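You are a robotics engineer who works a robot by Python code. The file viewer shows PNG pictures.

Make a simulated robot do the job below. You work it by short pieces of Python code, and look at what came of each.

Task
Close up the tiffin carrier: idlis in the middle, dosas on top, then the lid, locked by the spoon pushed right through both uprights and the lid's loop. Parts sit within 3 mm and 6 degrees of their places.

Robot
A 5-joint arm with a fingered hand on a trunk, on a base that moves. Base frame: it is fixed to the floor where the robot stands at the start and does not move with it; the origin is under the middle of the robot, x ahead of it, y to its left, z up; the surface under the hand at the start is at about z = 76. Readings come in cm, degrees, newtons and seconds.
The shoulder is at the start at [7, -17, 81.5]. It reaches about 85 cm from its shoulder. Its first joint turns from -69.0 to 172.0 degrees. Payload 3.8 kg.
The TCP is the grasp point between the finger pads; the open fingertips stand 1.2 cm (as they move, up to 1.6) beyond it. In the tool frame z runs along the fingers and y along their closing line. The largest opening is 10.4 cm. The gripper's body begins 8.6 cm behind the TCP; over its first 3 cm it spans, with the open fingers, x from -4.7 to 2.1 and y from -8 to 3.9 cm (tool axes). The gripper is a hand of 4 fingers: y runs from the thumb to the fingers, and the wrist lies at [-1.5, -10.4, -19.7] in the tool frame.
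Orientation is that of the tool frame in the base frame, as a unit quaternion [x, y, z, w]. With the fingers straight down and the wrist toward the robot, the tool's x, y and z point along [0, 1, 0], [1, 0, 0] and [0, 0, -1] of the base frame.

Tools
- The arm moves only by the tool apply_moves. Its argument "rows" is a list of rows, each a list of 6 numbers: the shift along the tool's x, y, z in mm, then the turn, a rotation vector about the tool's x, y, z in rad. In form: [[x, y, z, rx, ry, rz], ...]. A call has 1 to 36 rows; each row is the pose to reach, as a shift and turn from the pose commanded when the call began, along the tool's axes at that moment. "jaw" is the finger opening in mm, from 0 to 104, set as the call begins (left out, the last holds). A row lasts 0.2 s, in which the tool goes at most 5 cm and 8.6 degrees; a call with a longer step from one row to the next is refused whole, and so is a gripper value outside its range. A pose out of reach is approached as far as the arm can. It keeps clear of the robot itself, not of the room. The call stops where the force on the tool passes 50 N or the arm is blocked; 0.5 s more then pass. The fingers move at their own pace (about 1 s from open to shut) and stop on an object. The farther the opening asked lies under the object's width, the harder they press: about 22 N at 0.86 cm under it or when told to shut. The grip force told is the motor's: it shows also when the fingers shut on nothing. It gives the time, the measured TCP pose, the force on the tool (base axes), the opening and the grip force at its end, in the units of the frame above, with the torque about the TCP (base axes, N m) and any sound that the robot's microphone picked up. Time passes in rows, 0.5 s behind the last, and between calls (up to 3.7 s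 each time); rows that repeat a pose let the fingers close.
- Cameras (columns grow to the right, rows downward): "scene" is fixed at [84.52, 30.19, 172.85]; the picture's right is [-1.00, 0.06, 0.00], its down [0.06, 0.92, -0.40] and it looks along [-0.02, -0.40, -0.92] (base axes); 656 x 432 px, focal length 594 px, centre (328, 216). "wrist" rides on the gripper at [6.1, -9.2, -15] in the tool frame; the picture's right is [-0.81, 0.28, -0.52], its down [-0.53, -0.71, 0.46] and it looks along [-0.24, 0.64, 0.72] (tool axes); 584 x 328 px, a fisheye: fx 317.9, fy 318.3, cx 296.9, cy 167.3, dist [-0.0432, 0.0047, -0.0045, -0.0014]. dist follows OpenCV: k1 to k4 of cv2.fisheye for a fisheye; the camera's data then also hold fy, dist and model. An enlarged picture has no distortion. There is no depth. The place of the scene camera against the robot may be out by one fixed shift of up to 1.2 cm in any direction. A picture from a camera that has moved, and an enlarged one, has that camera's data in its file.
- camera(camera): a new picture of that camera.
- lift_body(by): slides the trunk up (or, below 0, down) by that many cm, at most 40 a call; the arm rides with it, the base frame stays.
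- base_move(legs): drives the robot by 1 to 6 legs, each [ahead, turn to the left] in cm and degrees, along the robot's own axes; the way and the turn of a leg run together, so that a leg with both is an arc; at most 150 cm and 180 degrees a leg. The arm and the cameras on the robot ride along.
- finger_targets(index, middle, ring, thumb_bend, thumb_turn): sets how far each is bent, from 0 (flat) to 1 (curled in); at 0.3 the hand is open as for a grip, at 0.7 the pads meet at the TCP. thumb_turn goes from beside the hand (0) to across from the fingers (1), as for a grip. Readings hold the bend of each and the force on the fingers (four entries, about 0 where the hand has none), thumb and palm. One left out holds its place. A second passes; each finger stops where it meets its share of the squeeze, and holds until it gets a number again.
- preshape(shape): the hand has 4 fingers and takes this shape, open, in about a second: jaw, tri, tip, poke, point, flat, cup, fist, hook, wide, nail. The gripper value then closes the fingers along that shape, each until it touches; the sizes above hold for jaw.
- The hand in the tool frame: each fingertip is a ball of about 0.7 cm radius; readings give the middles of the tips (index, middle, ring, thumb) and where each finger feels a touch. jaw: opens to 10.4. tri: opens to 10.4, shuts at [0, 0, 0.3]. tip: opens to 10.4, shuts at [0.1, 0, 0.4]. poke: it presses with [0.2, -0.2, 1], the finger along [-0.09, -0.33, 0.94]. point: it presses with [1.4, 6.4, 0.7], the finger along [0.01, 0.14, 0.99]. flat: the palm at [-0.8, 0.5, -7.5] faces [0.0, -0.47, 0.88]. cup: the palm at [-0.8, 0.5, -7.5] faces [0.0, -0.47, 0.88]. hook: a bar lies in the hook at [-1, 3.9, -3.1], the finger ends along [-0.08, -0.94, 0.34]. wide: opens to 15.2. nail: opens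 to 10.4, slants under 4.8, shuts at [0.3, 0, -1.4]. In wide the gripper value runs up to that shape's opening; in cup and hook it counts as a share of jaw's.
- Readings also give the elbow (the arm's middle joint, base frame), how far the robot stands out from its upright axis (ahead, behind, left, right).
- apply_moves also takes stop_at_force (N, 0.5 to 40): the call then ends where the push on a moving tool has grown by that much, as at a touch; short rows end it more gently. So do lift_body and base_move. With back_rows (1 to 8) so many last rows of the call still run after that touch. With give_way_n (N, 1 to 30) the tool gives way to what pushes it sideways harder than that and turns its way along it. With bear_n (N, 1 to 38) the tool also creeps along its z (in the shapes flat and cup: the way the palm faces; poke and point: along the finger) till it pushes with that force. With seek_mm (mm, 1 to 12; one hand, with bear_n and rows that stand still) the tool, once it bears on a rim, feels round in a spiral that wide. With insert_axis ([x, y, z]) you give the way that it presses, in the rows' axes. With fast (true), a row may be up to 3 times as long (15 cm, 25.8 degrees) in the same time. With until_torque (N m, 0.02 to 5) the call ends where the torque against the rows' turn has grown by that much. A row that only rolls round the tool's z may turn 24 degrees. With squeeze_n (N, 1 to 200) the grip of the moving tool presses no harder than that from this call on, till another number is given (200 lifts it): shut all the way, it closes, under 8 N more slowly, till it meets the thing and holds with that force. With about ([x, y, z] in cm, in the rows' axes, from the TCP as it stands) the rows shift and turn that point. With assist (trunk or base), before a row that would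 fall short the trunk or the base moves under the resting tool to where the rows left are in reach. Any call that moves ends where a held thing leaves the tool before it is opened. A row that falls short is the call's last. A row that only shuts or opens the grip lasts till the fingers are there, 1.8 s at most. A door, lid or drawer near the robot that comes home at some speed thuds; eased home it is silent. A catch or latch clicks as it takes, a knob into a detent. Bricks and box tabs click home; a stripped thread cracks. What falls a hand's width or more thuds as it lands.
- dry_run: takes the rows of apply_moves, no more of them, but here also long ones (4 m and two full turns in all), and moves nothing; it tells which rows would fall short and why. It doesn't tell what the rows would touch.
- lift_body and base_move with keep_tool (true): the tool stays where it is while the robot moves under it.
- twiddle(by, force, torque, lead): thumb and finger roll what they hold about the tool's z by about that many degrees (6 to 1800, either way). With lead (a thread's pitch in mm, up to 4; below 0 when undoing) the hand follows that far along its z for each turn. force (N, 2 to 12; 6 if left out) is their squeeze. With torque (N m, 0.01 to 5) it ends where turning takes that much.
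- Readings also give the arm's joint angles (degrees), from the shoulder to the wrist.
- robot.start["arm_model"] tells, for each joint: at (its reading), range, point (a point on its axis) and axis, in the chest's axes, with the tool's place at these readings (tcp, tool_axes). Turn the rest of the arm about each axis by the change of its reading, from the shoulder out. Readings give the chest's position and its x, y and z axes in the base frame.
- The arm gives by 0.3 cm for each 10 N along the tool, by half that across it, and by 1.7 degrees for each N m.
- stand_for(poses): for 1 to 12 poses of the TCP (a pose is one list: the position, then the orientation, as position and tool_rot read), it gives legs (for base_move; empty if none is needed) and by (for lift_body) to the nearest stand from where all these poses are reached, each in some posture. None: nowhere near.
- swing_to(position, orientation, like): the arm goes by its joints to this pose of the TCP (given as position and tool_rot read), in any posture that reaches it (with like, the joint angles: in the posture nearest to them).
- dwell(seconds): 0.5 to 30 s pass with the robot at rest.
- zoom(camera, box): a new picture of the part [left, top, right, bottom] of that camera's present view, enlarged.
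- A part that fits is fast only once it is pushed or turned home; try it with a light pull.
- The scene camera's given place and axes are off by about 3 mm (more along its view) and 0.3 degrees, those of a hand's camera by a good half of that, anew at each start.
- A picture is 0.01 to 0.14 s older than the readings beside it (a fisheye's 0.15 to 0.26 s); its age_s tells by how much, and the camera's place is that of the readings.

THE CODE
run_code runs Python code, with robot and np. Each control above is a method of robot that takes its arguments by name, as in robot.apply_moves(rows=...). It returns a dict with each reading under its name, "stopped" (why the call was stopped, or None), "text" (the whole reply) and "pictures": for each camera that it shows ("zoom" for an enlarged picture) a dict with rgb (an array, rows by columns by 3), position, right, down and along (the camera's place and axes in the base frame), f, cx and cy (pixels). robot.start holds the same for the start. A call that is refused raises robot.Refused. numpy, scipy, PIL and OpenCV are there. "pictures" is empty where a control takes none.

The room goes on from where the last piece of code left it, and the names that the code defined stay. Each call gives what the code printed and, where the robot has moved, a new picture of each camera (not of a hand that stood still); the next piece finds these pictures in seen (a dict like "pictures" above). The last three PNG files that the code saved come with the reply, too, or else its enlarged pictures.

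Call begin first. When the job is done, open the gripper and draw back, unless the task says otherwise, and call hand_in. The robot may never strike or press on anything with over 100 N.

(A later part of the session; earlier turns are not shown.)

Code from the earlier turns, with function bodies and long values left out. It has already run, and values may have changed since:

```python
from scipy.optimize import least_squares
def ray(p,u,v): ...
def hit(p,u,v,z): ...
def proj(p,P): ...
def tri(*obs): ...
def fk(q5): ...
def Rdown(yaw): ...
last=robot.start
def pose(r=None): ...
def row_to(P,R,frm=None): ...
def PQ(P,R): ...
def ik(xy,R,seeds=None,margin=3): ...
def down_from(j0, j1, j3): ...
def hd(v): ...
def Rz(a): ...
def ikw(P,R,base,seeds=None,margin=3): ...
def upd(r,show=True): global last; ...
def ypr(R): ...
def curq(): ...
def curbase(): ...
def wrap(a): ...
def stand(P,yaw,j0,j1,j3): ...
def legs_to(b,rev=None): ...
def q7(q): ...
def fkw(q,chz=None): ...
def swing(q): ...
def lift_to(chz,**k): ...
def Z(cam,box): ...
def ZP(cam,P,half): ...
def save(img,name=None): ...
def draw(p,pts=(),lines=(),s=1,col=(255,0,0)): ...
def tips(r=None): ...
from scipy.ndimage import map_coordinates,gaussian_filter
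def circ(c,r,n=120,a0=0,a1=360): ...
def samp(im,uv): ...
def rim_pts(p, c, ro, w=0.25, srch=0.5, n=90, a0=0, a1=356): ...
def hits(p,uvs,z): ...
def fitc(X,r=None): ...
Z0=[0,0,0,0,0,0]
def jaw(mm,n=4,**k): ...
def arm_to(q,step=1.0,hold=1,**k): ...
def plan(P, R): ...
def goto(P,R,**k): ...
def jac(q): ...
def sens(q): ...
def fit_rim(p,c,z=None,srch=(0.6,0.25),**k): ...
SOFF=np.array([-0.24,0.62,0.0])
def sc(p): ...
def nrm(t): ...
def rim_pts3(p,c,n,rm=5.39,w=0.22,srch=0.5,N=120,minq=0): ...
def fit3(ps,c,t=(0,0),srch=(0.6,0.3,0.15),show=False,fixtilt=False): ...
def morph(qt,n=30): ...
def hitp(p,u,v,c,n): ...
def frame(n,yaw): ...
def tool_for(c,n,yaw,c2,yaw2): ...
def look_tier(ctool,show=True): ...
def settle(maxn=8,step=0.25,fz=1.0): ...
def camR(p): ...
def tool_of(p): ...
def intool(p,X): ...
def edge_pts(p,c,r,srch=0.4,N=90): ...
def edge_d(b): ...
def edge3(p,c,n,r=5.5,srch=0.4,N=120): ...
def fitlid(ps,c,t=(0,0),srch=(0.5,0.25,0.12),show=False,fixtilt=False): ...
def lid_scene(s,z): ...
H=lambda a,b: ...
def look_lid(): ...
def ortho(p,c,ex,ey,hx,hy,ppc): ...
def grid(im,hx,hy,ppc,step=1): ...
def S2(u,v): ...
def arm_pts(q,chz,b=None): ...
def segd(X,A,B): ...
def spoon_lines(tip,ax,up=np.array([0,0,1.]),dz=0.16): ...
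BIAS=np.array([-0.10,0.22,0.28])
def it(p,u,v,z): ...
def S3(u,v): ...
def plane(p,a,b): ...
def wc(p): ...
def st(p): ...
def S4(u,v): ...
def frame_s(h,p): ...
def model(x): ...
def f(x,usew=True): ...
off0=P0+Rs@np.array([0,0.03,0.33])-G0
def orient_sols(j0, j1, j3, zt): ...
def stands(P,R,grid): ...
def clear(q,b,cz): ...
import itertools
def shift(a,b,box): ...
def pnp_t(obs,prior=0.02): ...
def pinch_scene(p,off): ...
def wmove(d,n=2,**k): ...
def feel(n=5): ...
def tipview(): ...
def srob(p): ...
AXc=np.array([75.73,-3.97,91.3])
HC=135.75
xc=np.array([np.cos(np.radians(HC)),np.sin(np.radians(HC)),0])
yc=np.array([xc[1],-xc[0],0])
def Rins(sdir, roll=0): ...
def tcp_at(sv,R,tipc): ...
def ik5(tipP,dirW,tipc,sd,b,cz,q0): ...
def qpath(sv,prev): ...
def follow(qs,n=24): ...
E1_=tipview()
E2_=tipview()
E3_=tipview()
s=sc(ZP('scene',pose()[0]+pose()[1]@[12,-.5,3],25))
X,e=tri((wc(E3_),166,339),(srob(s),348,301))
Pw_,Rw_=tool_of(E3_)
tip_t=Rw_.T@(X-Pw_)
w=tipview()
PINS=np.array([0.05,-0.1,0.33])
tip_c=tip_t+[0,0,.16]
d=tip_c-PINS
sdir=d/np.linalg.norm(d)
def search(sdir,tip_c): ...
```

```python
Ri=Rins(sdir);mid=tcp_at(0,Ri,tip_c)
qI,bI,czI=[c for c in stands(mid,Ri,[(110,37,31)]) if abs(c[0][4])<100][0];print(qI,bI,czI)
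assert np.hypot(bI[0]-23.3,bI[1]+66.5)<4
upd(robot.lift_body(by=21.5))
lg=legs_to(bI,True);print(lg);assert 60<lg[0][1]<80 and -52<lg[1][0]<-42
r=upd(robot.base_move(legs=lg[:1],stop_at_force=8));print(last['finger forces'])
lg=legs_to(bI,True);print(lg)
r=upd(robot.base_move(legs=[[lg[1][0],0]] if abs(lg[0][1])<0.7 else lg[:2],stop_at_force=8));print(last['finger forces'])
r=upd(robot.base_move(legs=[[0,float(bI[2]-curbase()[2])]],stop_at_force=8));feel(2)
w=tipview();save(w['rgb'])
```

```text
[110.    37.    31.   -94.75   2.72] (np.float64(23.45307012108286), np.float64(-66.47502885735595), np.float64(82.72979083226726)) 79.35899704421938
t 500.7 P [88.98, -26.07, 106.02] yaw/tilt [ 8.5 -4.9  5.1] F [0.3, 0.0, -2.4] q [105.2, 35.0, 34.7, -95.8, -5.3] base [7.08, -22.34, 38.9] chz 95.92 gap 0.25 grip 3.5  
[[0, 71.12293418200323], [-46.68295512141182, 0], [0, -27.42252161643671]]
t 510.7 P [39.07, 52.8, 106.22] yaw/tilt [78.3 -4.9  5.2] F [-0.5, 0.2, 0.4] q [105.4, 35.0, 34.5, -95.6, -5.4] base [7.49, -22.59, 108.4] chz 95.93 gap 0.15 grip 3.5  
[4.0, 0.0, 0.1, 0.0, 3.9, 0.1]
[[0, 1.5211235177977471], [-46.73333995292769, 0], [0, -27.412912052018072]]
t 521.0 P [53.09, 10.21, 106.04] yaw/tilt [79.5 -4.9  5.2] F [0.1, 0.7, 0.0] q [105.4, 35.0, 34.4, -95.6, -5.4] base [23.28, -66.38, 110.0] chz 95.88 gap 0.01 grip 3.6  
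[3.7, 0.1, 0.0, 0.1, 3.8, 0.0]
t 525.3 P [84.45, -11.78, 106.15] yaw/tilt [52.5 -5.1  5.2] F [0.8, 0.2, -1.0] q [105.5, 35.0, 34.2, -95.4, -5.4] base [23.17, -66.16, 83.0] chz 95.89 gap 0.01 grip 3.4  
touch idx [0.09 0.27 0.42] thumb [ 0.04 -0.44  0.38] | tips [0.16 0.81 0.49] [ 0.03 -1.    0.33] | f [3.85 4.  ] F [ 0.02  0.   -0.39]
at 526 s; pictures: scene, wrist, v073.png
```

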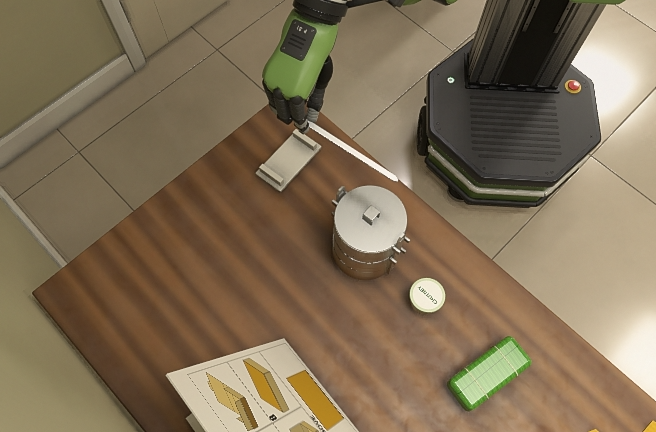

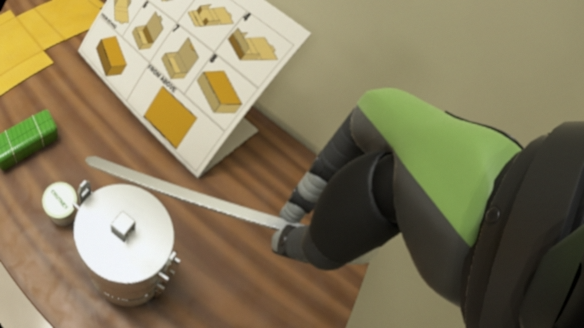

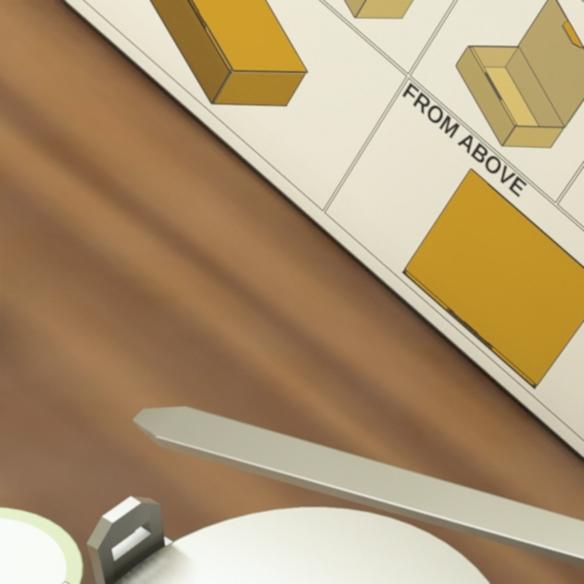

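```python
def tip_pix_s(P):
    s=sc(ZP('scene',P-off0,20));return s
Pw_,Rw_=tool_of(w);o_,d_=ray(wc(w),139,414)
guess=min((o_+d_*t for t in np.arange(15,30,.05)),key=lambda X:abs(np.linalg.norm(X-(Pw_+Rw_@PINS))-14.2));print(guess,Rw_.T@(guess-Pw_))
s=tip_pix_s(guess);save(draw(srob(s),pts=[guess]))
tip_g=Rw_.T@(guess-Pw_)+[0,0,.16];sd=(tip_g-PINS)/np.linalg.norm(tip_g-PINS);print(np.degrees([np.arctan2(sd[1],sd[0]),np.arctan2(sd[2],sd[0])]))
for cz in (70,73,76,79,82,85,88):
    out=[ik5(AXc+off0+sv*xc,xc,tip_g,sd,curbase(),cz,qI) for sv in (-9,-6,0,6,8)]
    print(cz,[(round(r,1) if e<.01 else None) for q,e,r in out],np.round(out[0][0]),np.round(out[-1][0]))
```

```text
[ 72.48  -4.22 102.67] [13.58 -1.56  4.41]
[-6.17 17.41]
70 [np.float64(-15.5), np.float64(-14.5), np.float64(-14.2), np.float64(-17.2), np.float64(-19.3)] [122.  43.  29. -86.  -3.] [104.  30.  52. -91.  13.]
73 [np.float64(-10.5), np.float64(-9.4), np.float64(-8.8), np.float64(-11.0), np.float64(-12.7)] [120.  44.  28. -88.  -3.] [104.  31.  48. -94.  13.]
76 [np.float64(-5.8), np.float64(-4.5), np.float64(-3.5), np.float64(-5.0), np.float64(-6.3)] [118.  45.  27. -90.  -2.] [104.  31.  44. -95.  14.]
79 [np.float64(-1.3), np.float64(0.1), np.float64(1.5), np.float64(0.7), np.float64(-0.2)] [117.  45.  24. -91.  -1.] [105.  31.  39. -96.  15.]
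82 [np.float64(3.0), np.float64(4.5), np.float64(6.2), np.float64(6.0), np.float64(5.3)] [115.  46.  22. -91.  -1.] [105.  32.  33. -97.  15.]
85 [np.float64(6.9), np.float64(8.5), np.float64(10.4), np.float64(10.6), np.float64(10.3)] [114.  47.  18. -91.  -0.] [105.  32.  27. -96.  16.]
88 [np.float64(10.4), np.float64(12.0), np.float64(14.1), np.float64(14.7), np.float64(14.4)] [113.  47.  15. -90.  -0.] [106.  32.  21. -94.  16.]
at 526 s; pictures: v074.png
```

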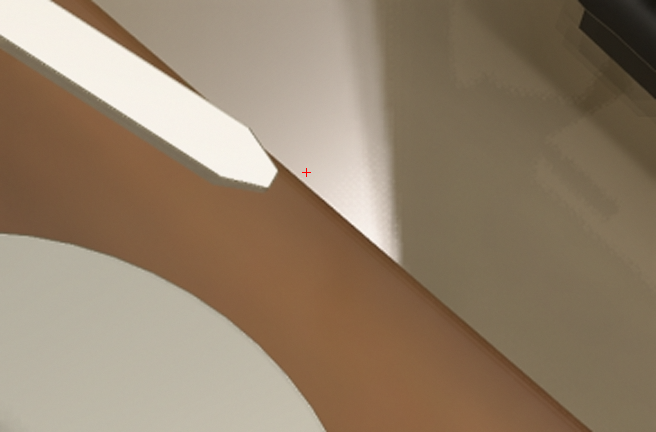

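```python
def CP(x,y,z): return np.array([AXc[0],AXc[1],0])+x*xc+y*yc+np.array([0,0,z])
def toC(X): d=np.array(X)-[AXc[0],AXc[1],0];return np.array([d@xc,d@yc,d[2]])
def upr(x): return np.array([CP(x,*p) for p in [(-.9,90),(-.9,91.9),(-.42,92.7),(.42,92.7),(.9,91.9),(.9,90)]])
def slot(x): return np.array([CP(x,*p) for p in [(-.555,90.97),(-.555,91.72),(.555,91.72),(.555,90.97),(-.555,90.97)]])
loopT=np.array([CP(.03+a*.86,-.145+b*.95,91.8) for a,b in [(-1,-1),(-1,1),(1,1),(1,-1),(-1,-1)]])
CM=[upr(-5.93),upr(-5.62),slot(-5.93),slot(-5.62),upr(5.62),upr(5.93),slot(5.62),loopT]
qS,e,roll=ik5(AXc+off0-8.6*xc+[0,0,.2],xc,tip_g,sd,curbase(),79.5,qI);print(qS,e,roll)
q0=curq();follow([q0+(qS-q0)*t for t in np.linspace(0,1,11)],n=14)
upd(robot.lift_body(by=79.5-last['chest position'][2]))
print(last['elbow'],last['finger forces'])
def views(sv,hw=60,hs=32):
    w=ZP('wrist',CP(sv,0,91.3),hw);s=sc(ZP('scene',CP(sv,0,91.3)-SOFF,hs));return w,s
w,s=views(-5.5,70,36)
save(np.hstack([w['rgb'],draw(w,lines=CM)]));save(draw(s,lines=CM,s=2))
```

```text
[116.45  45.17  24.43 -91.32  -0.78] 6.9362723791639705e-09 -0.6064341637035984
every row is in reach
t 529.4 P [92.42, -20.02, 108.51] yaw/tilt [39.9 -5.4 17.8] F [-0.7, -1.2, -0.1] q [116.4, 45.2, 24.5, -91.4, -0.9] base [23.17, -66.16, 83.1] chz 95.89 gap 0.08 grip 3.4  
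t 531.8 P [92.51, -20.08, 92.16] yaw/tilt [40.1 -5.3 17.8] F [-0.6, 0.0, -0.8] q [116.4, 45.2, 24.6, -91.5, -1.0] base [23.17, -66.16, 83.1] chz 79.51 gap 0.08 grip 3.6  
[67.54, -44.18, 92.93] [4.0, 0.1, 0.0, 0.0, 3.9, 0.0]
at 532 s; pictures: scene, wrist, v075.png, v076.png
```

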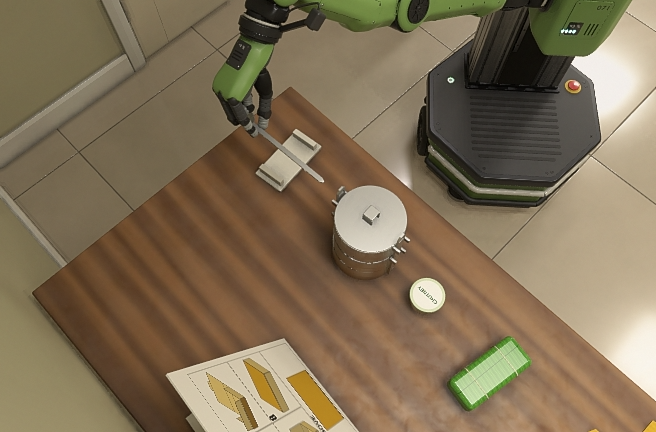

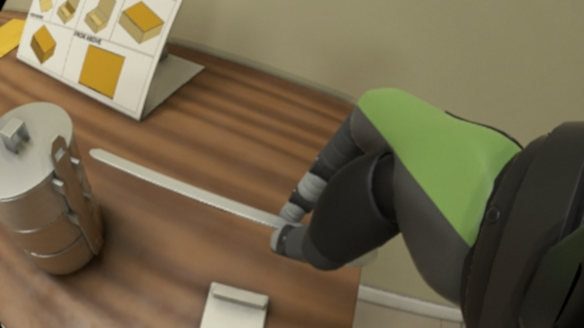

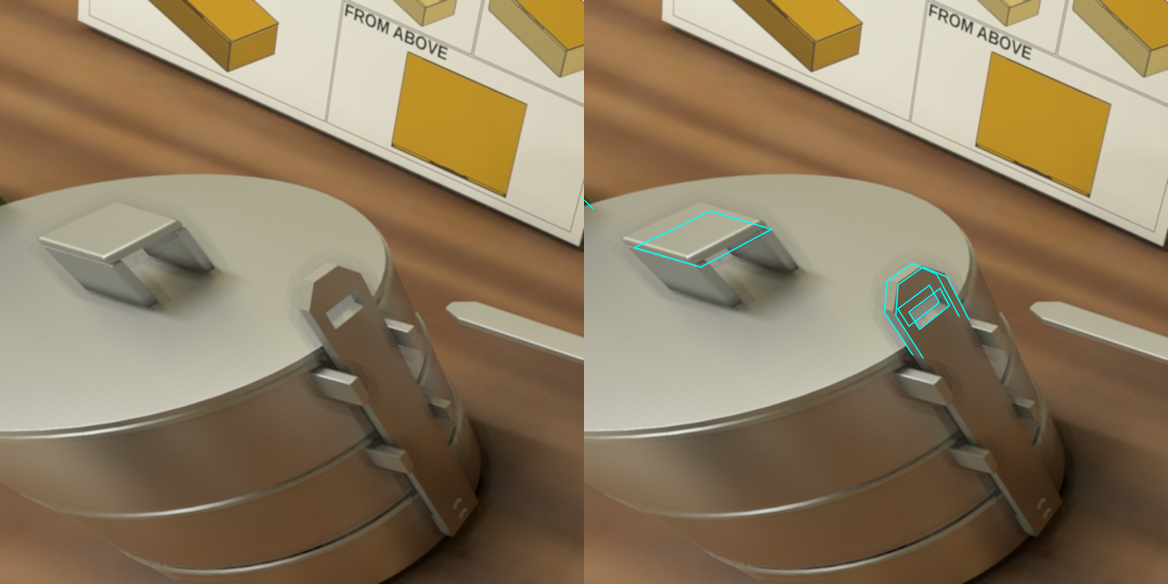

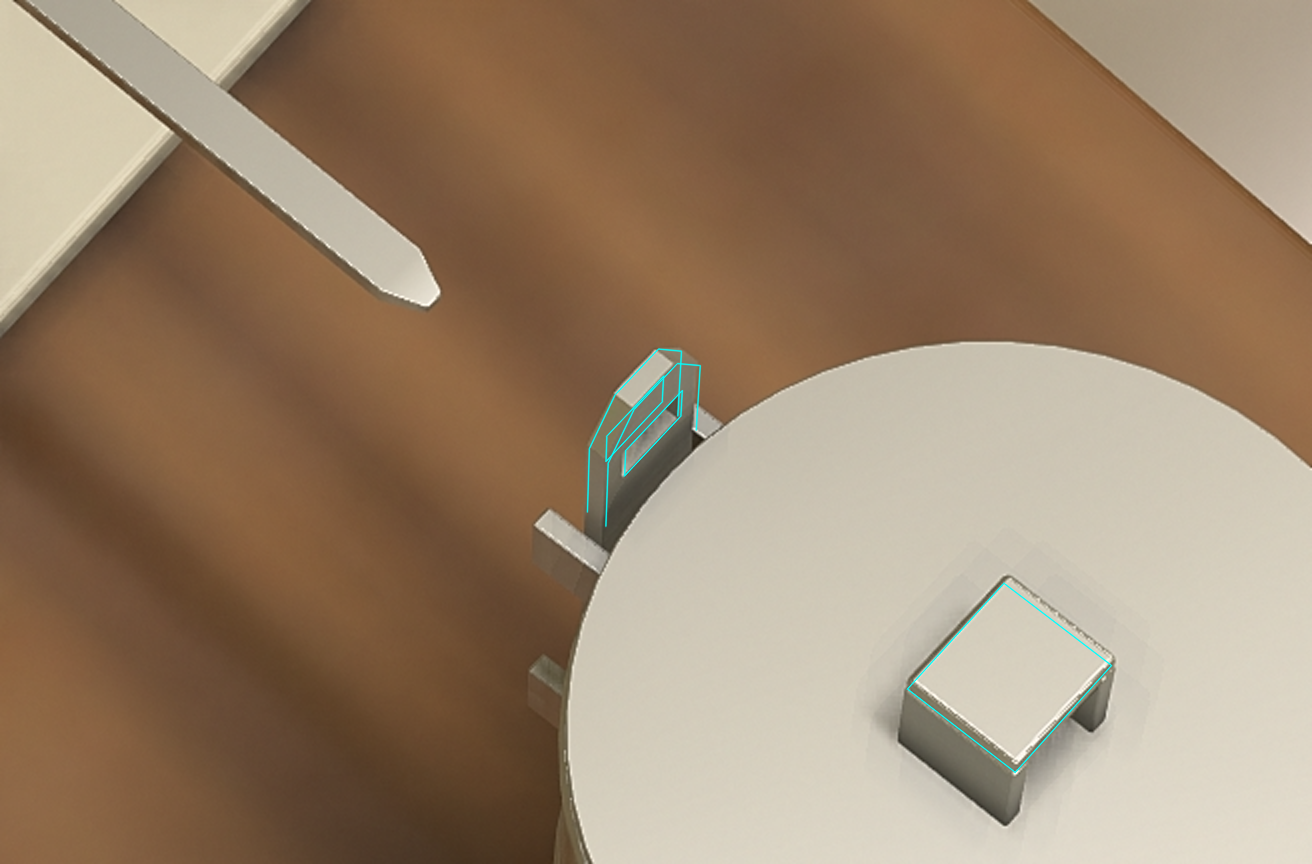

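```python
wA=w;sA=s
w=Z('wrist',[42,122,112,192]);save(np.hstack([w['rgb'],draw(w,lines=CM[:4])]))
s2=sc(Z('scene',[240,108,340,208]));save(draw(s2,s=2)[:,220:1100])
```

```text
at 532 s; pictures: v077.png, v078.png
```

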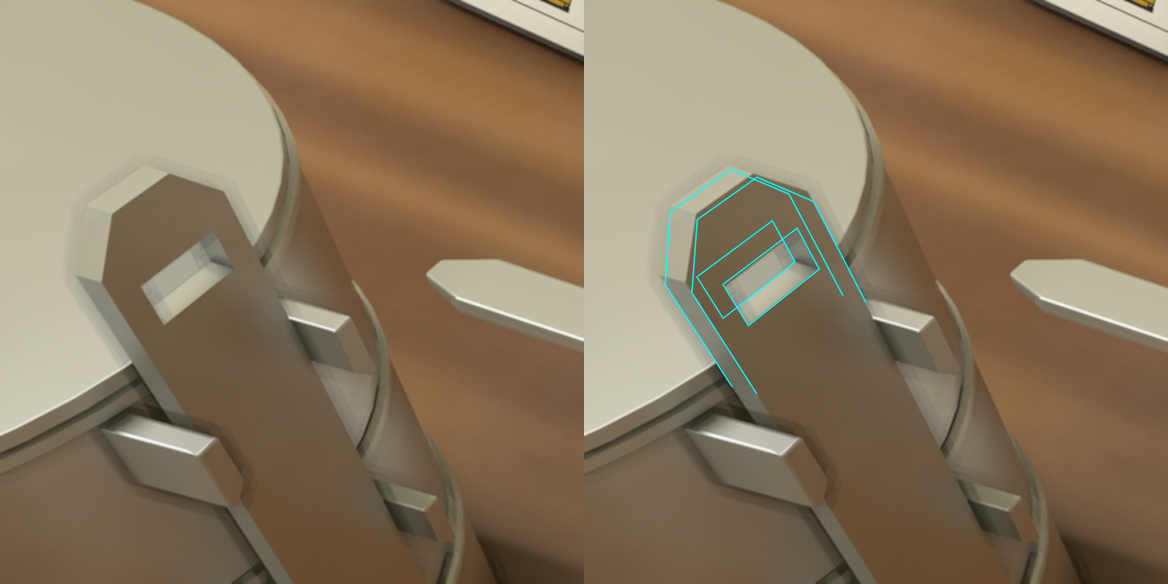

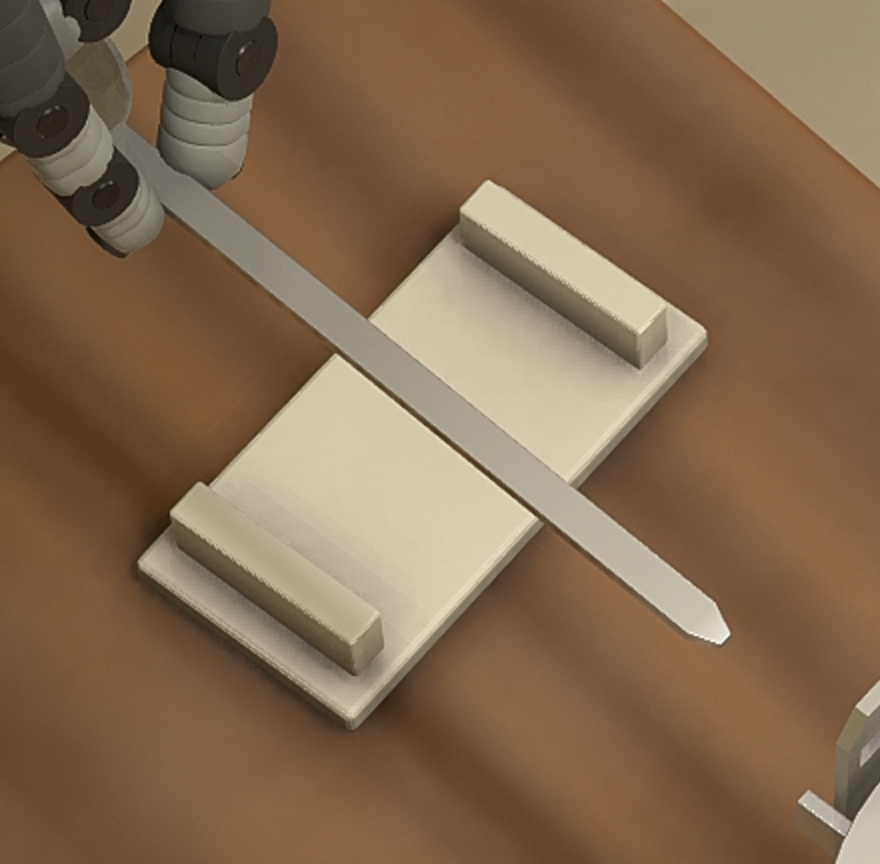

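```python
def rres(p,uv,X,off=0):
    o,dd=ray(p,*uv);return list(np.cross(X-o-off,dd))
def f(x):
    off=x[:3];zs,z0_,z1_,zl,lx,ly,hw_,uy=x[3:];r=[]
    for uv,X in [((112,214),(-5.93,-.42,92.7)),((168,173),(-5.93,.42,92.7)),((103,282),(-5.93,-.9,zs)),((224,190),(-5.93,.9,zs)),
                 ((141,288),(-5.93,-hw_,z1_)),((215,232),(-5.93,hw_,z1_)),((236,268),(-5.93,hw_,z0_)),((165,326),(-5.93,-hw_,z0_))]: r+=rres(w,uv,CP(X[0],X[1]+uy,X[2]),off)
    for uv,uv2,(a,b) in [((39,239),(1115,660),(1,-1)),((106,259),(1007,575),(-1,-1)),((182,222),(908,681),(-1,1)),((114,202),(1017,765),(1,1))]:
        X=CP(lx+a*.87,ly+b*.97,zl);r+=rres(wA,uv,X,off)+rres(sA,(uv2[0]/2,uv2[1]/2),X)
    for uv,X in [((616,393),(-5.93,.42,92.7)),((658,349),(-5.93,-.42,92.7)),((632,406),(-5.62,.42,92.7)),((674,362),(-5.62,-.42,92.7)),((624,476),(-5.62,hw_,z0_)),((679,418),(-5.62,-hw_,z0_)),((679,392),(-5.62,-hw_,z1_))]:
        r+=rres(sA,(uv[0]/2,uv[1]/2),CP(X[0],X[1]+uy,X[2]))
    return r+list(off*0.05)
o=least_squares(f,[0,0,0,92,90.97,91.72,92,0,-.14,.55,0]);print(o.x,np.abs(o.fun).max());offw=o.x[:3]
def shifted(p,off):
    p=dict(p);p['position']=np.array(p['position'])+off;return p
wr=shifted(w,offw)
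Tt,e=tri((wr,434,267),(sA,435/2,300/2));print('tip top',toC(Tt),e)
print('shoulders',[toC(tri((wr,*a),(sA,b[0]/2,b[1]/2))[0]) for a,b in [((500,261),(382,289)),((456,297),(420,248))]])
w2=Z('wrist',[215,175,295,255]);save(w2['rgb'])
Pw_,Rw_=tool_of(w);pinC=Pw_+offw+Rw_@(PINS+BIAS);print('pinch from hand camera',toC(pinC))
print('pinch from scene',toC(hit(s2,(172+220)/2,186/2,pinC[2]+.16)))
```

```text
[-0.04  0.19 -0.22 92.03 90.93 91.62 92.02  0.03 -0.16  0.55 -0.  ] 0.05379449324927332
tip top [-8.72  0.65 92.07] [0.01, 0.01]
shoulders [array([-9.33,  1.  , 92.12]), array([-9.31,  0.25, 92.16])]
pinch from hand camera [-22.67   0.33  91.41]
pinch from scene [-22.72   0.06  91.57]
at 532 s; pictures: v079.png
```

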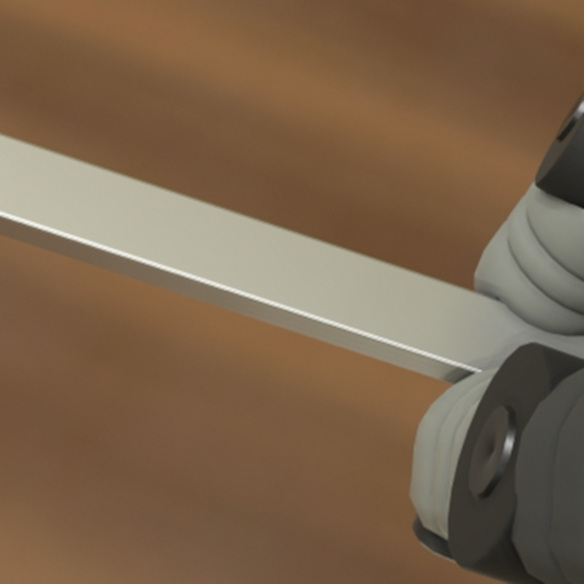

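```python
ZS,ZL0,ZL1=92.03,90.93,91.62
def upr(x): return np.array([CP(x,*p) for p in [(-.9,90),(-.9,ZS),(-.42,92.7),(.42,92.7),(.9,ZS),(.9,90)]])
def slot(x): return np.array([CP(x,*p) for p in [(-.55,ZL0),(-.55,ZL1),(.55,ZL1),(.55,ZL0),(-.55,ZL0)]])
loopT=np.array([CP(.03+a*.87,-.16+b*.97,92.02) for a,b in [(-1,-1),(-1,1),(1,1),(1,-1),(-1,-1)]])
CM=[upr(-5.93),slot(-5.93),upr(5.62),slot(5.62),loopT]
def sp_pts(x,ds,side):
    # x: tip (carrier axes, middle of the handle), dy/dx, dz/dx, roll
    a=np.array([1,x[3],x[4]]);a/=np.linalg.norm(a);l=np.array([0,1,x[5]]);l=l-a*(a@l);l/=np.linalg.norm(l);u=np.cross(a,l)
    C=np.array(x[:3])-np.outer(ds,a)+side*0.39*l+0.15*u
    return np.array([CP(*c) for c in C])
def sp_out(x):
    A=sp_pts(x,[15.4,.62],1);B=sp_pts(x,[.62,15.4],-1);t=[sp_pts(x,[0],k)[0] for k in (.33,-.33)]
    return np.array([A[0],A[1],t[0],t[1],B[0],B[1]])
def fit_spoon(ps,x0,ds,extra=(),srch=(0.2,0.1,0.06)):
    x=np.array(x0,float);ims=[gaussian_filter(p['rgb'].astype(float).mean(2),0.7) for p in ps]
    for sr in srch:
        O=[]
        for p,im in zip(ps,ims):
            for side in (1,-1):
                for d in ds:
                    c=proj(p,sp_pts(x,[d],side))[0];t=proj(p,sp_pts(x,[d-.1],side))[0]-c;sc_=np.linalg.norm(t)*10;t/=np.linalg.norm(t);n=np.array([-t[1],t[0]])
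                    if n@(c-proj(p,sp_pts(x,[d],0))[0])<0: n=-n
                    ks=np.arange(-sr*sc_,sr*sc_,.25);uv=c+np.outer(ks,n)
                    if uv.min()<2 or uv[:,0].max()>im.shape[1]-2 or uv[:,1].max()>im.shape[0]-2: continue
                    g=np.abs(np.gradient(map_coordinates(im,[uv[:,1]-.5,uv[:,0]-.5],order=1)))
                    if g.max()>1: O.append((p,d,side,uv[np.argmax(g)],n,sc_))
        def f(x):
            r=[(proj(p,sp_pts(x,[d],side))[0]-uv)@n/k for p,d,side,uv,n,k in O]
            for p,uv in extra: r+=[3*v for v in rres(p,uv,sp_pts(x,[0],0)[0]-[0,0,.06])]
            return np.r_[r,x[5]*0.1,(x[0]-x0[0])*0.05]
        o=least_squares(f,x,loss='soft_l1',f_scale=0.015);x=o.x
    print('tip',x[:3],'yaw,pitch,roll',np.degrees(x[3:]),'at pinch',np.array(x[:3])-14.1*np.array([1,x[3],x[4]]),'res',round(np.median(np.abs(o.fun)),3),len(O))
    return x
wB=shifted(Z('wrist',[85,100,285,300]),offw)
xs=fit_spoon([wB,wr,shifted(w2,offw),s2,sA],[-8.72,.63,91.98,.03,.03,0],np.arange(1,13,.4),extra=[(wr,(434,267)),(sA,(217.5,150))])
save(np.hstack([draw(wB,lines=[sp_out(xs)]),draw(wr,lines=[sp_out(xs)]+CM)]));save(draw(s2,lines=[sp_out(xs)],s=2)[:,220:1100])
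```

```text
tip [-8.72  0.65 91.98] yaw,pitch,roll [1.76 0.56 0.84] at pinch [-22.82   0.22  91.84] res 0.004 171
at 532 s; pictures: v080.png, v081.png
```

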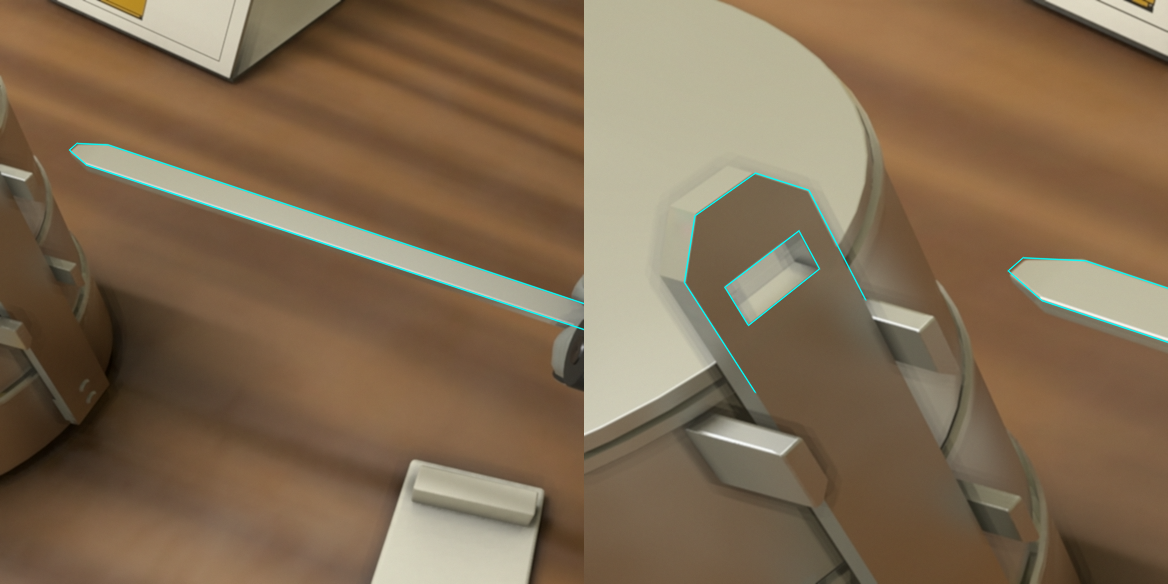

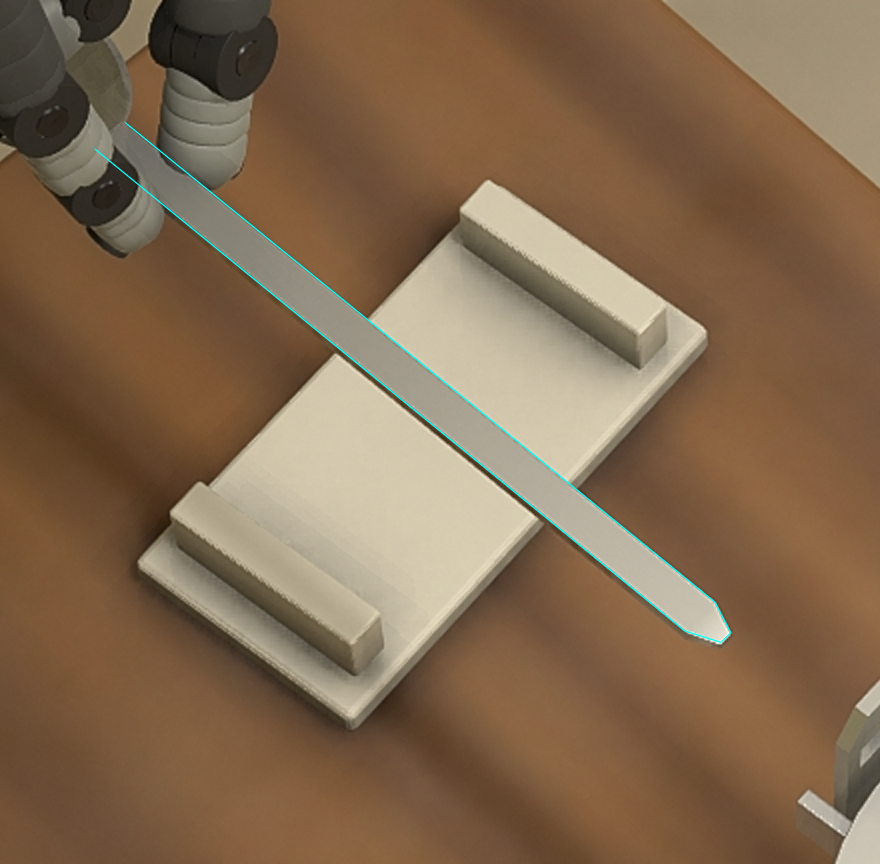

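```python
def dirW(x): d=xc+x[3]*yc+x[4]*np.array([0,0,1.]);return d/np.linalg.norm(d)
state={}
def move_spoon(xs,xt,step=0.25,hold=1,**k):
    q0=curq();P0,R0_=fkw(q0);sd=R0_.T@dirW(xs);tc=PINS+14.15*sd
    T0_=P0+R0_@tc;dT=CP(*xt[:3])-CP(*xs[:3]);n=int(np.clip(np.ceil(np.linalg.norm(dT)/step),2,34))
    rows=[];q=q0
    for i in range(n):
        t=(i+1)/n;d=dirW(xs)*(1-t)+dirW(xt)*t;d/=np.linalg.norm(d)
        q,e,roll=ik5(T0_+dT*t,d,tc,sd,curbase(),last['chest position'][2],q);assert e<0.01
        rows.append([float(v) for v in row_to(*fkw(q),frm=(P0,R0_))])
    rows+=[rows[-1]]*hold
    r=upd(robot.apply_moves(rows=rows,**k));print('   roll',round(roll,1),'fingers',r['finger forces'],'touch',r.get('touch'));return r
def reg_edges(ps,segs,off0_,srch=(0.18,0.1,0.05)):
    off=np.array(off0_,float);ims=[gaussian_filter(p['rgb'].astype(float),(0.8,0.8,0)) for p in ps]
    for sr in srch:
        O=[]
        for p,im in zip(ps,ims):
            pp=shifted(p,off)
            for A,B in segs:
                L=np.linalg.norm(B-A)
                for t in np.linspace(.15,.85,max(3,int(L/0.12))):
                    X=A+(B-A)*t;c=proj(pp,X)[0];tg=proj(pp,X+(B-A)/L*.05)[0]-c;tg/=np.linalg.norm(tg);n=np.array([-tg[1],tg[0]])
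                    k=p['f']/np.linalg.norm(X-pp['position'])*1.2;uv=c+np.outer(np.arange(-sr*k,sr*k,.25),n)
                    if uv.min()<2 or uv[:,0].max()>im.shape[1]-2 or uv[:,1].max()>im.shape[0]-2: continue
                    g=np.linalg.norm(np.gradient(samp(im,uv),axis=0),axis=1)
                    if g.max()>0.6: O.append((p,X,uv[np.argmax(g)],n,k))
        f=lambda x:np.r_[[(proj(p,X-x)[0]-uv)@n/k for p,X,uv,n,k in O],(x-off0_)*0.3]
        o=least_squares(f,off,loss='cauchy',f_scale=0.015);off=o.x
    print('reg',off,'res',round(np.median(np.abs(o.fun)),3),len(O));return off
def segs_of(*Ls): return [(L[i],L[i+1]) for L in Ls for i in range(len(L)-1)]
RIMS=circ(CP(.03,-.16,89.85),5.5,40,HC+60,HC+200)
SEG1=segs_of(upr(-5.93),slot(-5.93),loopT)
print(reg_edges([w,wA],SEG1,offw+[.08,-.08,.05]),offw)
def measure(xguess,segs,ds,off=None,show=True,lines=None):
    global offw
    tipW=CP(*xguess[:3]);a=ZP('wrist',tipW+xc*0.5,38);b=ZP('wrist',CP(0,0,91.5),50);c=ZP('wrist',tipW-6.5*xc,100);u=ZP('wrist',CP(-5.8,0,91.6),36)
    offw=reg_edges([u,b]+([a] if xguess[0]>0 else []),segs,np.array([-.04,.19,-.22]) if off is None else off)
    a,b,c,u=[shifted(p,offw) for p in (a,b,c,u)]
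    s1=sc(ZP('scene',tipW-SOFF,22));s2=sc(ZP('scene',tipW-6*xc-SOFF,50))
    x=fit_spoon([a,c,s1,s2],xguess,ds,srch=(0.3,0.15,0.06))
    if show:
        L=[sp_out(x)]+CM
        save(np.hstack([a['rgb'],draw(a,lines=L)]));save(np.hstack([draw(c,lines=L),draw(b,lines=L)]));save(np.hstack([s1['rgb'][:,110:546],draw(s1,lines=L)[:,110:546],draw(s2,lines=L)[:,110:546]]))
    return x,(a,b,c,u,s1,s2)
xt=np.array([-6.55,0,91.35,0,0,0])
move_spoon(xs,xt)
xs,V=measure(xt,SEG1,np.arange(1,12.5,.4))
```

```text
reg [-0.06  0.28 -0.31] res 0.017 218
[-0.06  0.28 -0.31] [-0.04  0.19 -0.22]
t 534.3 P [90.77, -18.59, 91.61] yaw/tilt [41.7 -3.6 17. ] F [-0.1, 0.3, 0.1] q [115.5, 43.5, 24.4, -92.8, -0.4] base [23.17, -66.16, 83.1] chz 79.49 gap 0.05 grip 3.3  
   roll 1.2 fingers [3.6, 0.0, 0.0, 0.0, 3.5, 0.0] touch [[0.12, 0.28, 0.41], None, None, [0.07, -0.58, 0.4]]
reg [-0.01  0.14 -0.09] res 0.019 138
tip [-6.55  0.29 91.12] yaw,pitch,roll [ 0.91 -0.85  0.81] at pinch [-20.65   0.07  91.33] res 0.004 151
at 534 s; pictures: scene, wrist, v082.png, v083.png, v084.png
```

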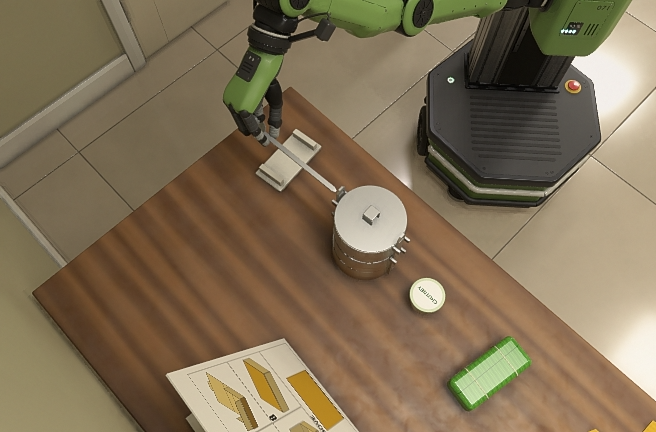

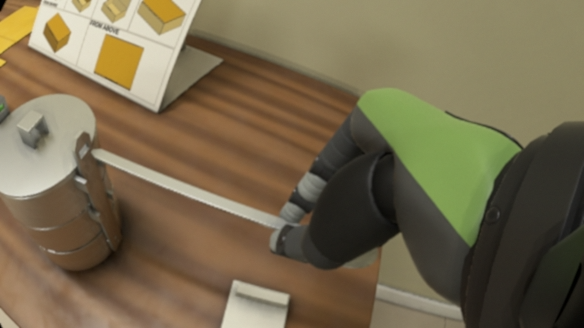

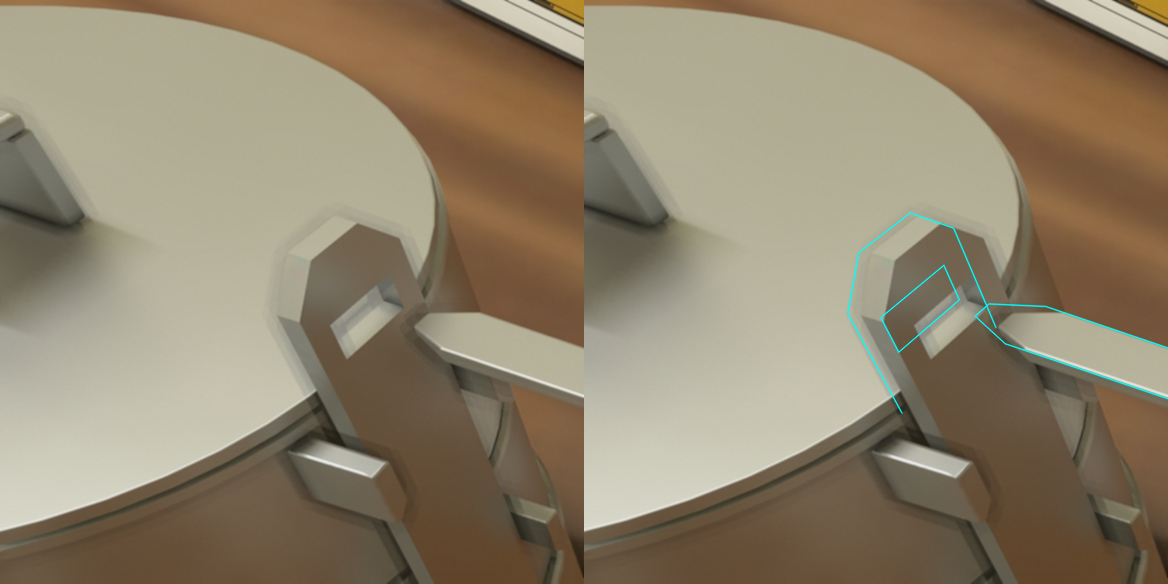

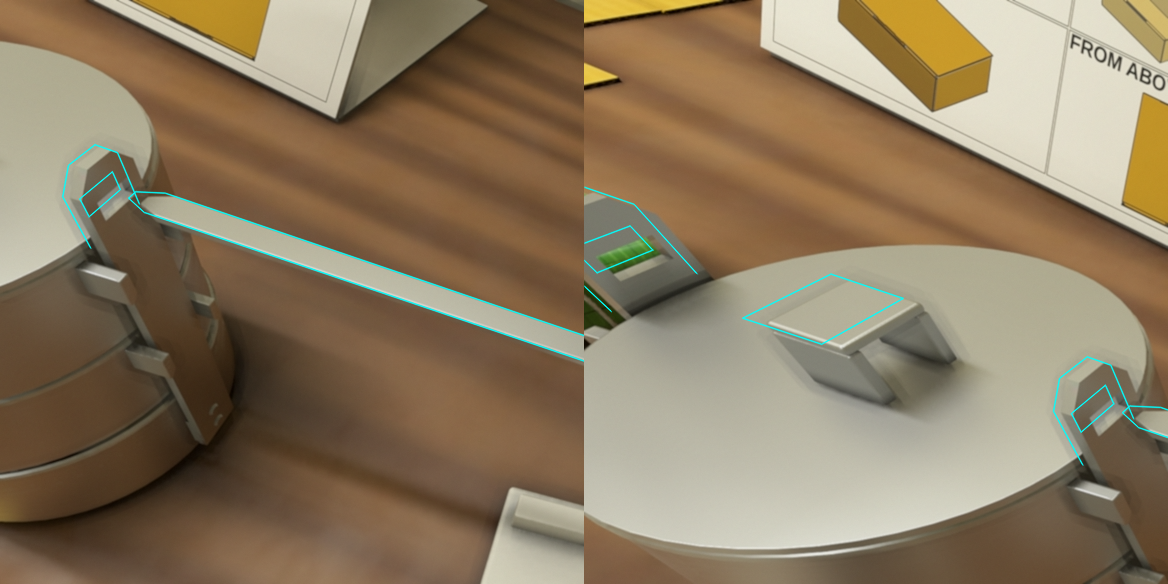

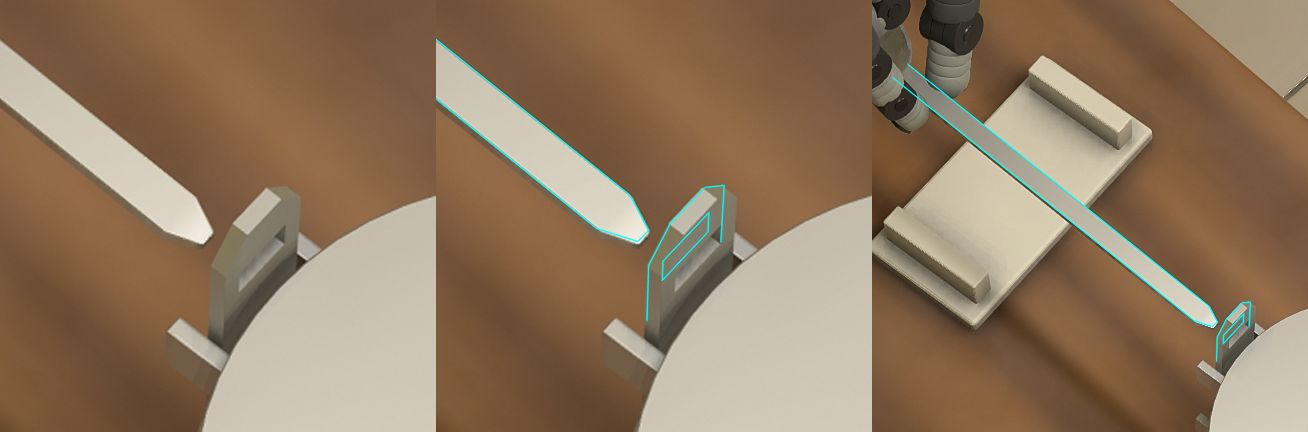

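```python
KP=dict(tb=(-5.93,-.42,92.7),tf=(-5.93,.42,92.7),sb=(-5.93,-.9,ZS),sf=(-5.93,.9,ZS),s_tb=(-5.93,-.55,ZL1),s_tf=(-5.93,.55,ZL1),s_bf=(-5.93,.55,ZL0),s_bb=(-5.93,-.55,ZL0),
 l_lb=(.9,-1.13,92.02),l_rb=(-.84,-1.13,92.02),l_rf=(-.84,.81,92.02),l_lf=(.9,.81,92.02),
 Ltb=(5.62,-.42,92.7),Ltf=(5.62,.42,92.7),Lsb=(5.62,-.9,ZS),Lsf=(5.62,.9,ZS),L_tb=(5.62,-.55,ZL1),L_tf=(5.62,.55,ZL1),L_bf=(5.62,.55,ZL0),L_bb=(5.62,-.55,ZL0))
def refit(V,picks,xg,ds,tips_=(),show=True):
    off,e=pnp_t([(V[i],uv,CP(*KP[k])) for i,k,uv in picks],prior=0.08);print('manual reg',off,e)
    V2=[shifted(p,off) for p in V[:4]]+list(V[4:]);a,b,c,u,s1,s2=V2
    x=fit_spoon([a,c,s1,s2],xg,ds,extra=[(V2[i],uv) for i,uv in tips_],srch=(0.25,0.12,0.06))
    if show:
        L=[sp_out(x)]+CM;save(np.hstack([draw(a,lines=L),draw(b,lines=L)]))
    return x,V2
xs,V=refit(V,[(0,'tb',(310,260)),(0,'tf',(357,222)),(0,'sb',(301,320)),(0,'sf',(399,238)),(0,'s_tb',(330,325)),(0,'s_tf',(391,278)),(0,'s_bb',(346,359)),(1,'l_lb',(183,322)),(1,'l_rb',(262,350)),(1,'l_rf',(339,302)),(1,'l_lf',(269,276))],xs,np.arange(1,12.5,.4),tips_=[(0,(421,319)),(4,(320,238))])
```

```text
manual reg [-0.31  0.11  0.12] 0.075
tip [-6.5   0.27 91.07] yaw,pitch,roll [ 0.9  -0.79  1.43] at pinch [-20.6    0.05  91.26] res 0.005 149
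at 534 s; pictures: v085.png
```

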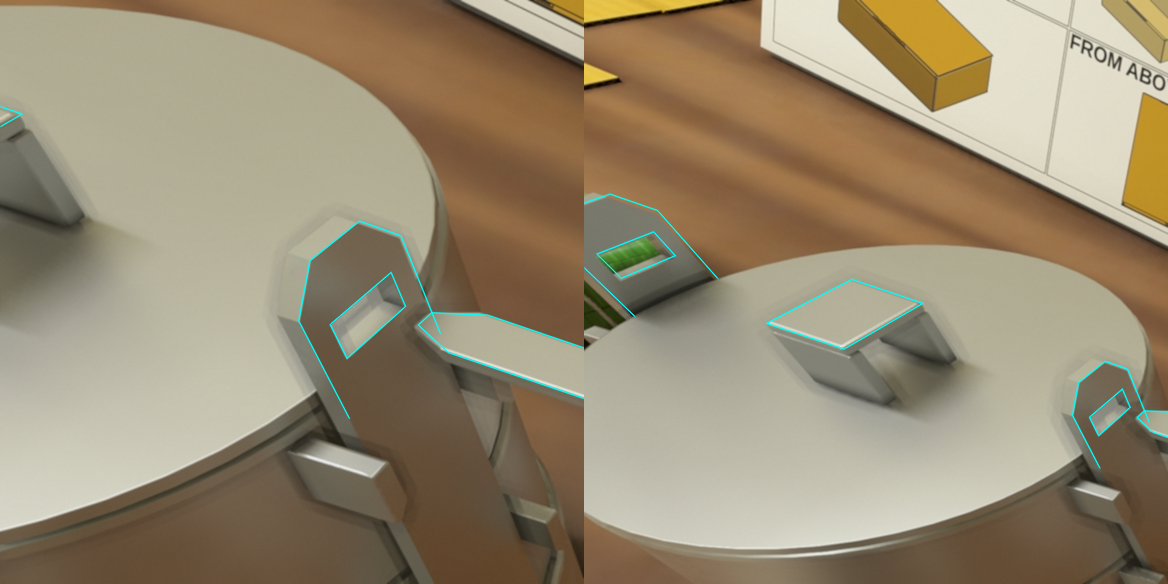

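```python
def coarse(ps,segs,off0_,rad=0.4,st_=0.03):
    Xs=[];Ts=[]
    for A,B in segs:
        L=np.linalg.norm(B-A)
        for t in np.linspace(.15,.85,max(3,int(L/0.12))): Xs.append(A+(B-A)*t);Ts.append((B-A)/L)
    Xs=np.array(Xs);Ts=np.array(Ts);los=Xs.mean(0)-ps[0]['position'];los/=np.linalg.norm(los);e1=np.cross(los,[0,0,1]);e1/=np.linalg.norm(e1);e2=np.cross(los,e1)
    G_=[]
    for p in ps:
        im=gaussian_filter(p['rgb'].astype(float),(1.3,1.3,0));gy,gx=np.gradient(im,axis=(0,1))
        tg=proj(p,Xs+.05*Ts-off0_)-proj(p,Xs-off0_);tg/=np.linalg.norm(tg,axis=1)[:,None];G_.append((gx,gy,np.stack([-tg[:,1],tg[:,0]],1)))
    best=(-1,None)
    for a in np.arange(-rad,rad,st_):
        for b in np.arange(-rad,rad,st_):
            off=off0_+a*e1+b*e2;sc_=0
            for p,(gx,gy,n) in zip(ps,G_):
                uv=np.round(proj(p,Xs-off)-.5).astype(int);ok=(uv.min(1)>=0)&(uv[:,0]<gx.shape[1])&(uv[:,1]<gx.shape[0]);uv=uv[ok]
                g=np.linalg.norm(gx[uv[:,1],uv[:,0]]*n[ok,:1]+gy[uv[:,1],uv[:,0]]*n[ok,1:],axis=1);sc_+=np.minimum(g,9).sum()
            if sc_>best[0]: best=(sc_,off)
    return best[1]
SEG1=segs_of(upr(-5.93),slot(-5.93),loopT,upr(5.62),slot(5.62))
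def measure(xguess,ds,segs=None,show=True):
    global offw
    segs=segs or SEG1
    tipW=CP(*xguess[:3]);a=ZP('wrist',tipW+xc*0.3,38);b=ZP('wrist',CP(2.5,0,91.5),55);c=ZP('wrist',tipW-6.5*xc,100);u=ZP('wrist',CP(-5.8,0,91.6),36)
    o0=coarse([u,b],segs,np.array([-.17,.2,-.1]));offw=reg_edges([u,b],segs,o0,srch=(0.06,0.04))
    a,b,c,u=[shifted(p,offw) for p in (a,b,c,u)]
    s1=sc(ZP('scene',tipW-SOFF,22));s2=sc(ZP('scene',tipW-6*xc-SOFF,50))
    x=fit_spoon([a,c,s1,s2],xguess,ds,srch=(0.3,0.15,0.06))
    if show:
        L=[sp_out(x)]+CM
        save(np.hstack([a['rgb'],draw(a,lines=L)]));save(np.hstack([draw(c,lines=L),draw(b,lines=L)]));save(np.hstack([s1['rgb'][:,110:546],draw(s1,lines=L)[:,110:546],draw(s2,lines=L)[:,110:546]]))
    return x,(a,b,c,u,s1,s2)
xt=np.array([-6.3,0,91.36,0,0.005,0])
move_spoon(xs,xt,step=0.1)
xs,V=measure(xt,np.arange(1,12.5,.4))
```

```text
t 535.7 P [90.52, -18.54, 91.69] yaw/tilt [42.7 -3.2 18.2] F [0.1, -0.6, -0.8] q [118.0, 43.6, 20.3, -91.2, -1.0] base [23.17, -66.16, 83.1] chz 79.49 gap 0.05 grip 3.8  
   roll 1.5 fingers [3.5, 0.1, 0.1, 0.2, 3.5, 0.1] touch [[0.09, 0.27, 0.35], None, None, [0.13, -0.44, 0.41]]
reg [-0.1   0.3   0.01] res 0.017 291
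tip [-6.3  -0.01 91.43] yaw,pitch,roll [-0.24  0.47  0.56] at pinch [-20.4    0.05  91.32] res 0.005 151
at 536 s; pictures: scene, wrist, v086.png, v087.png, v088.png
```

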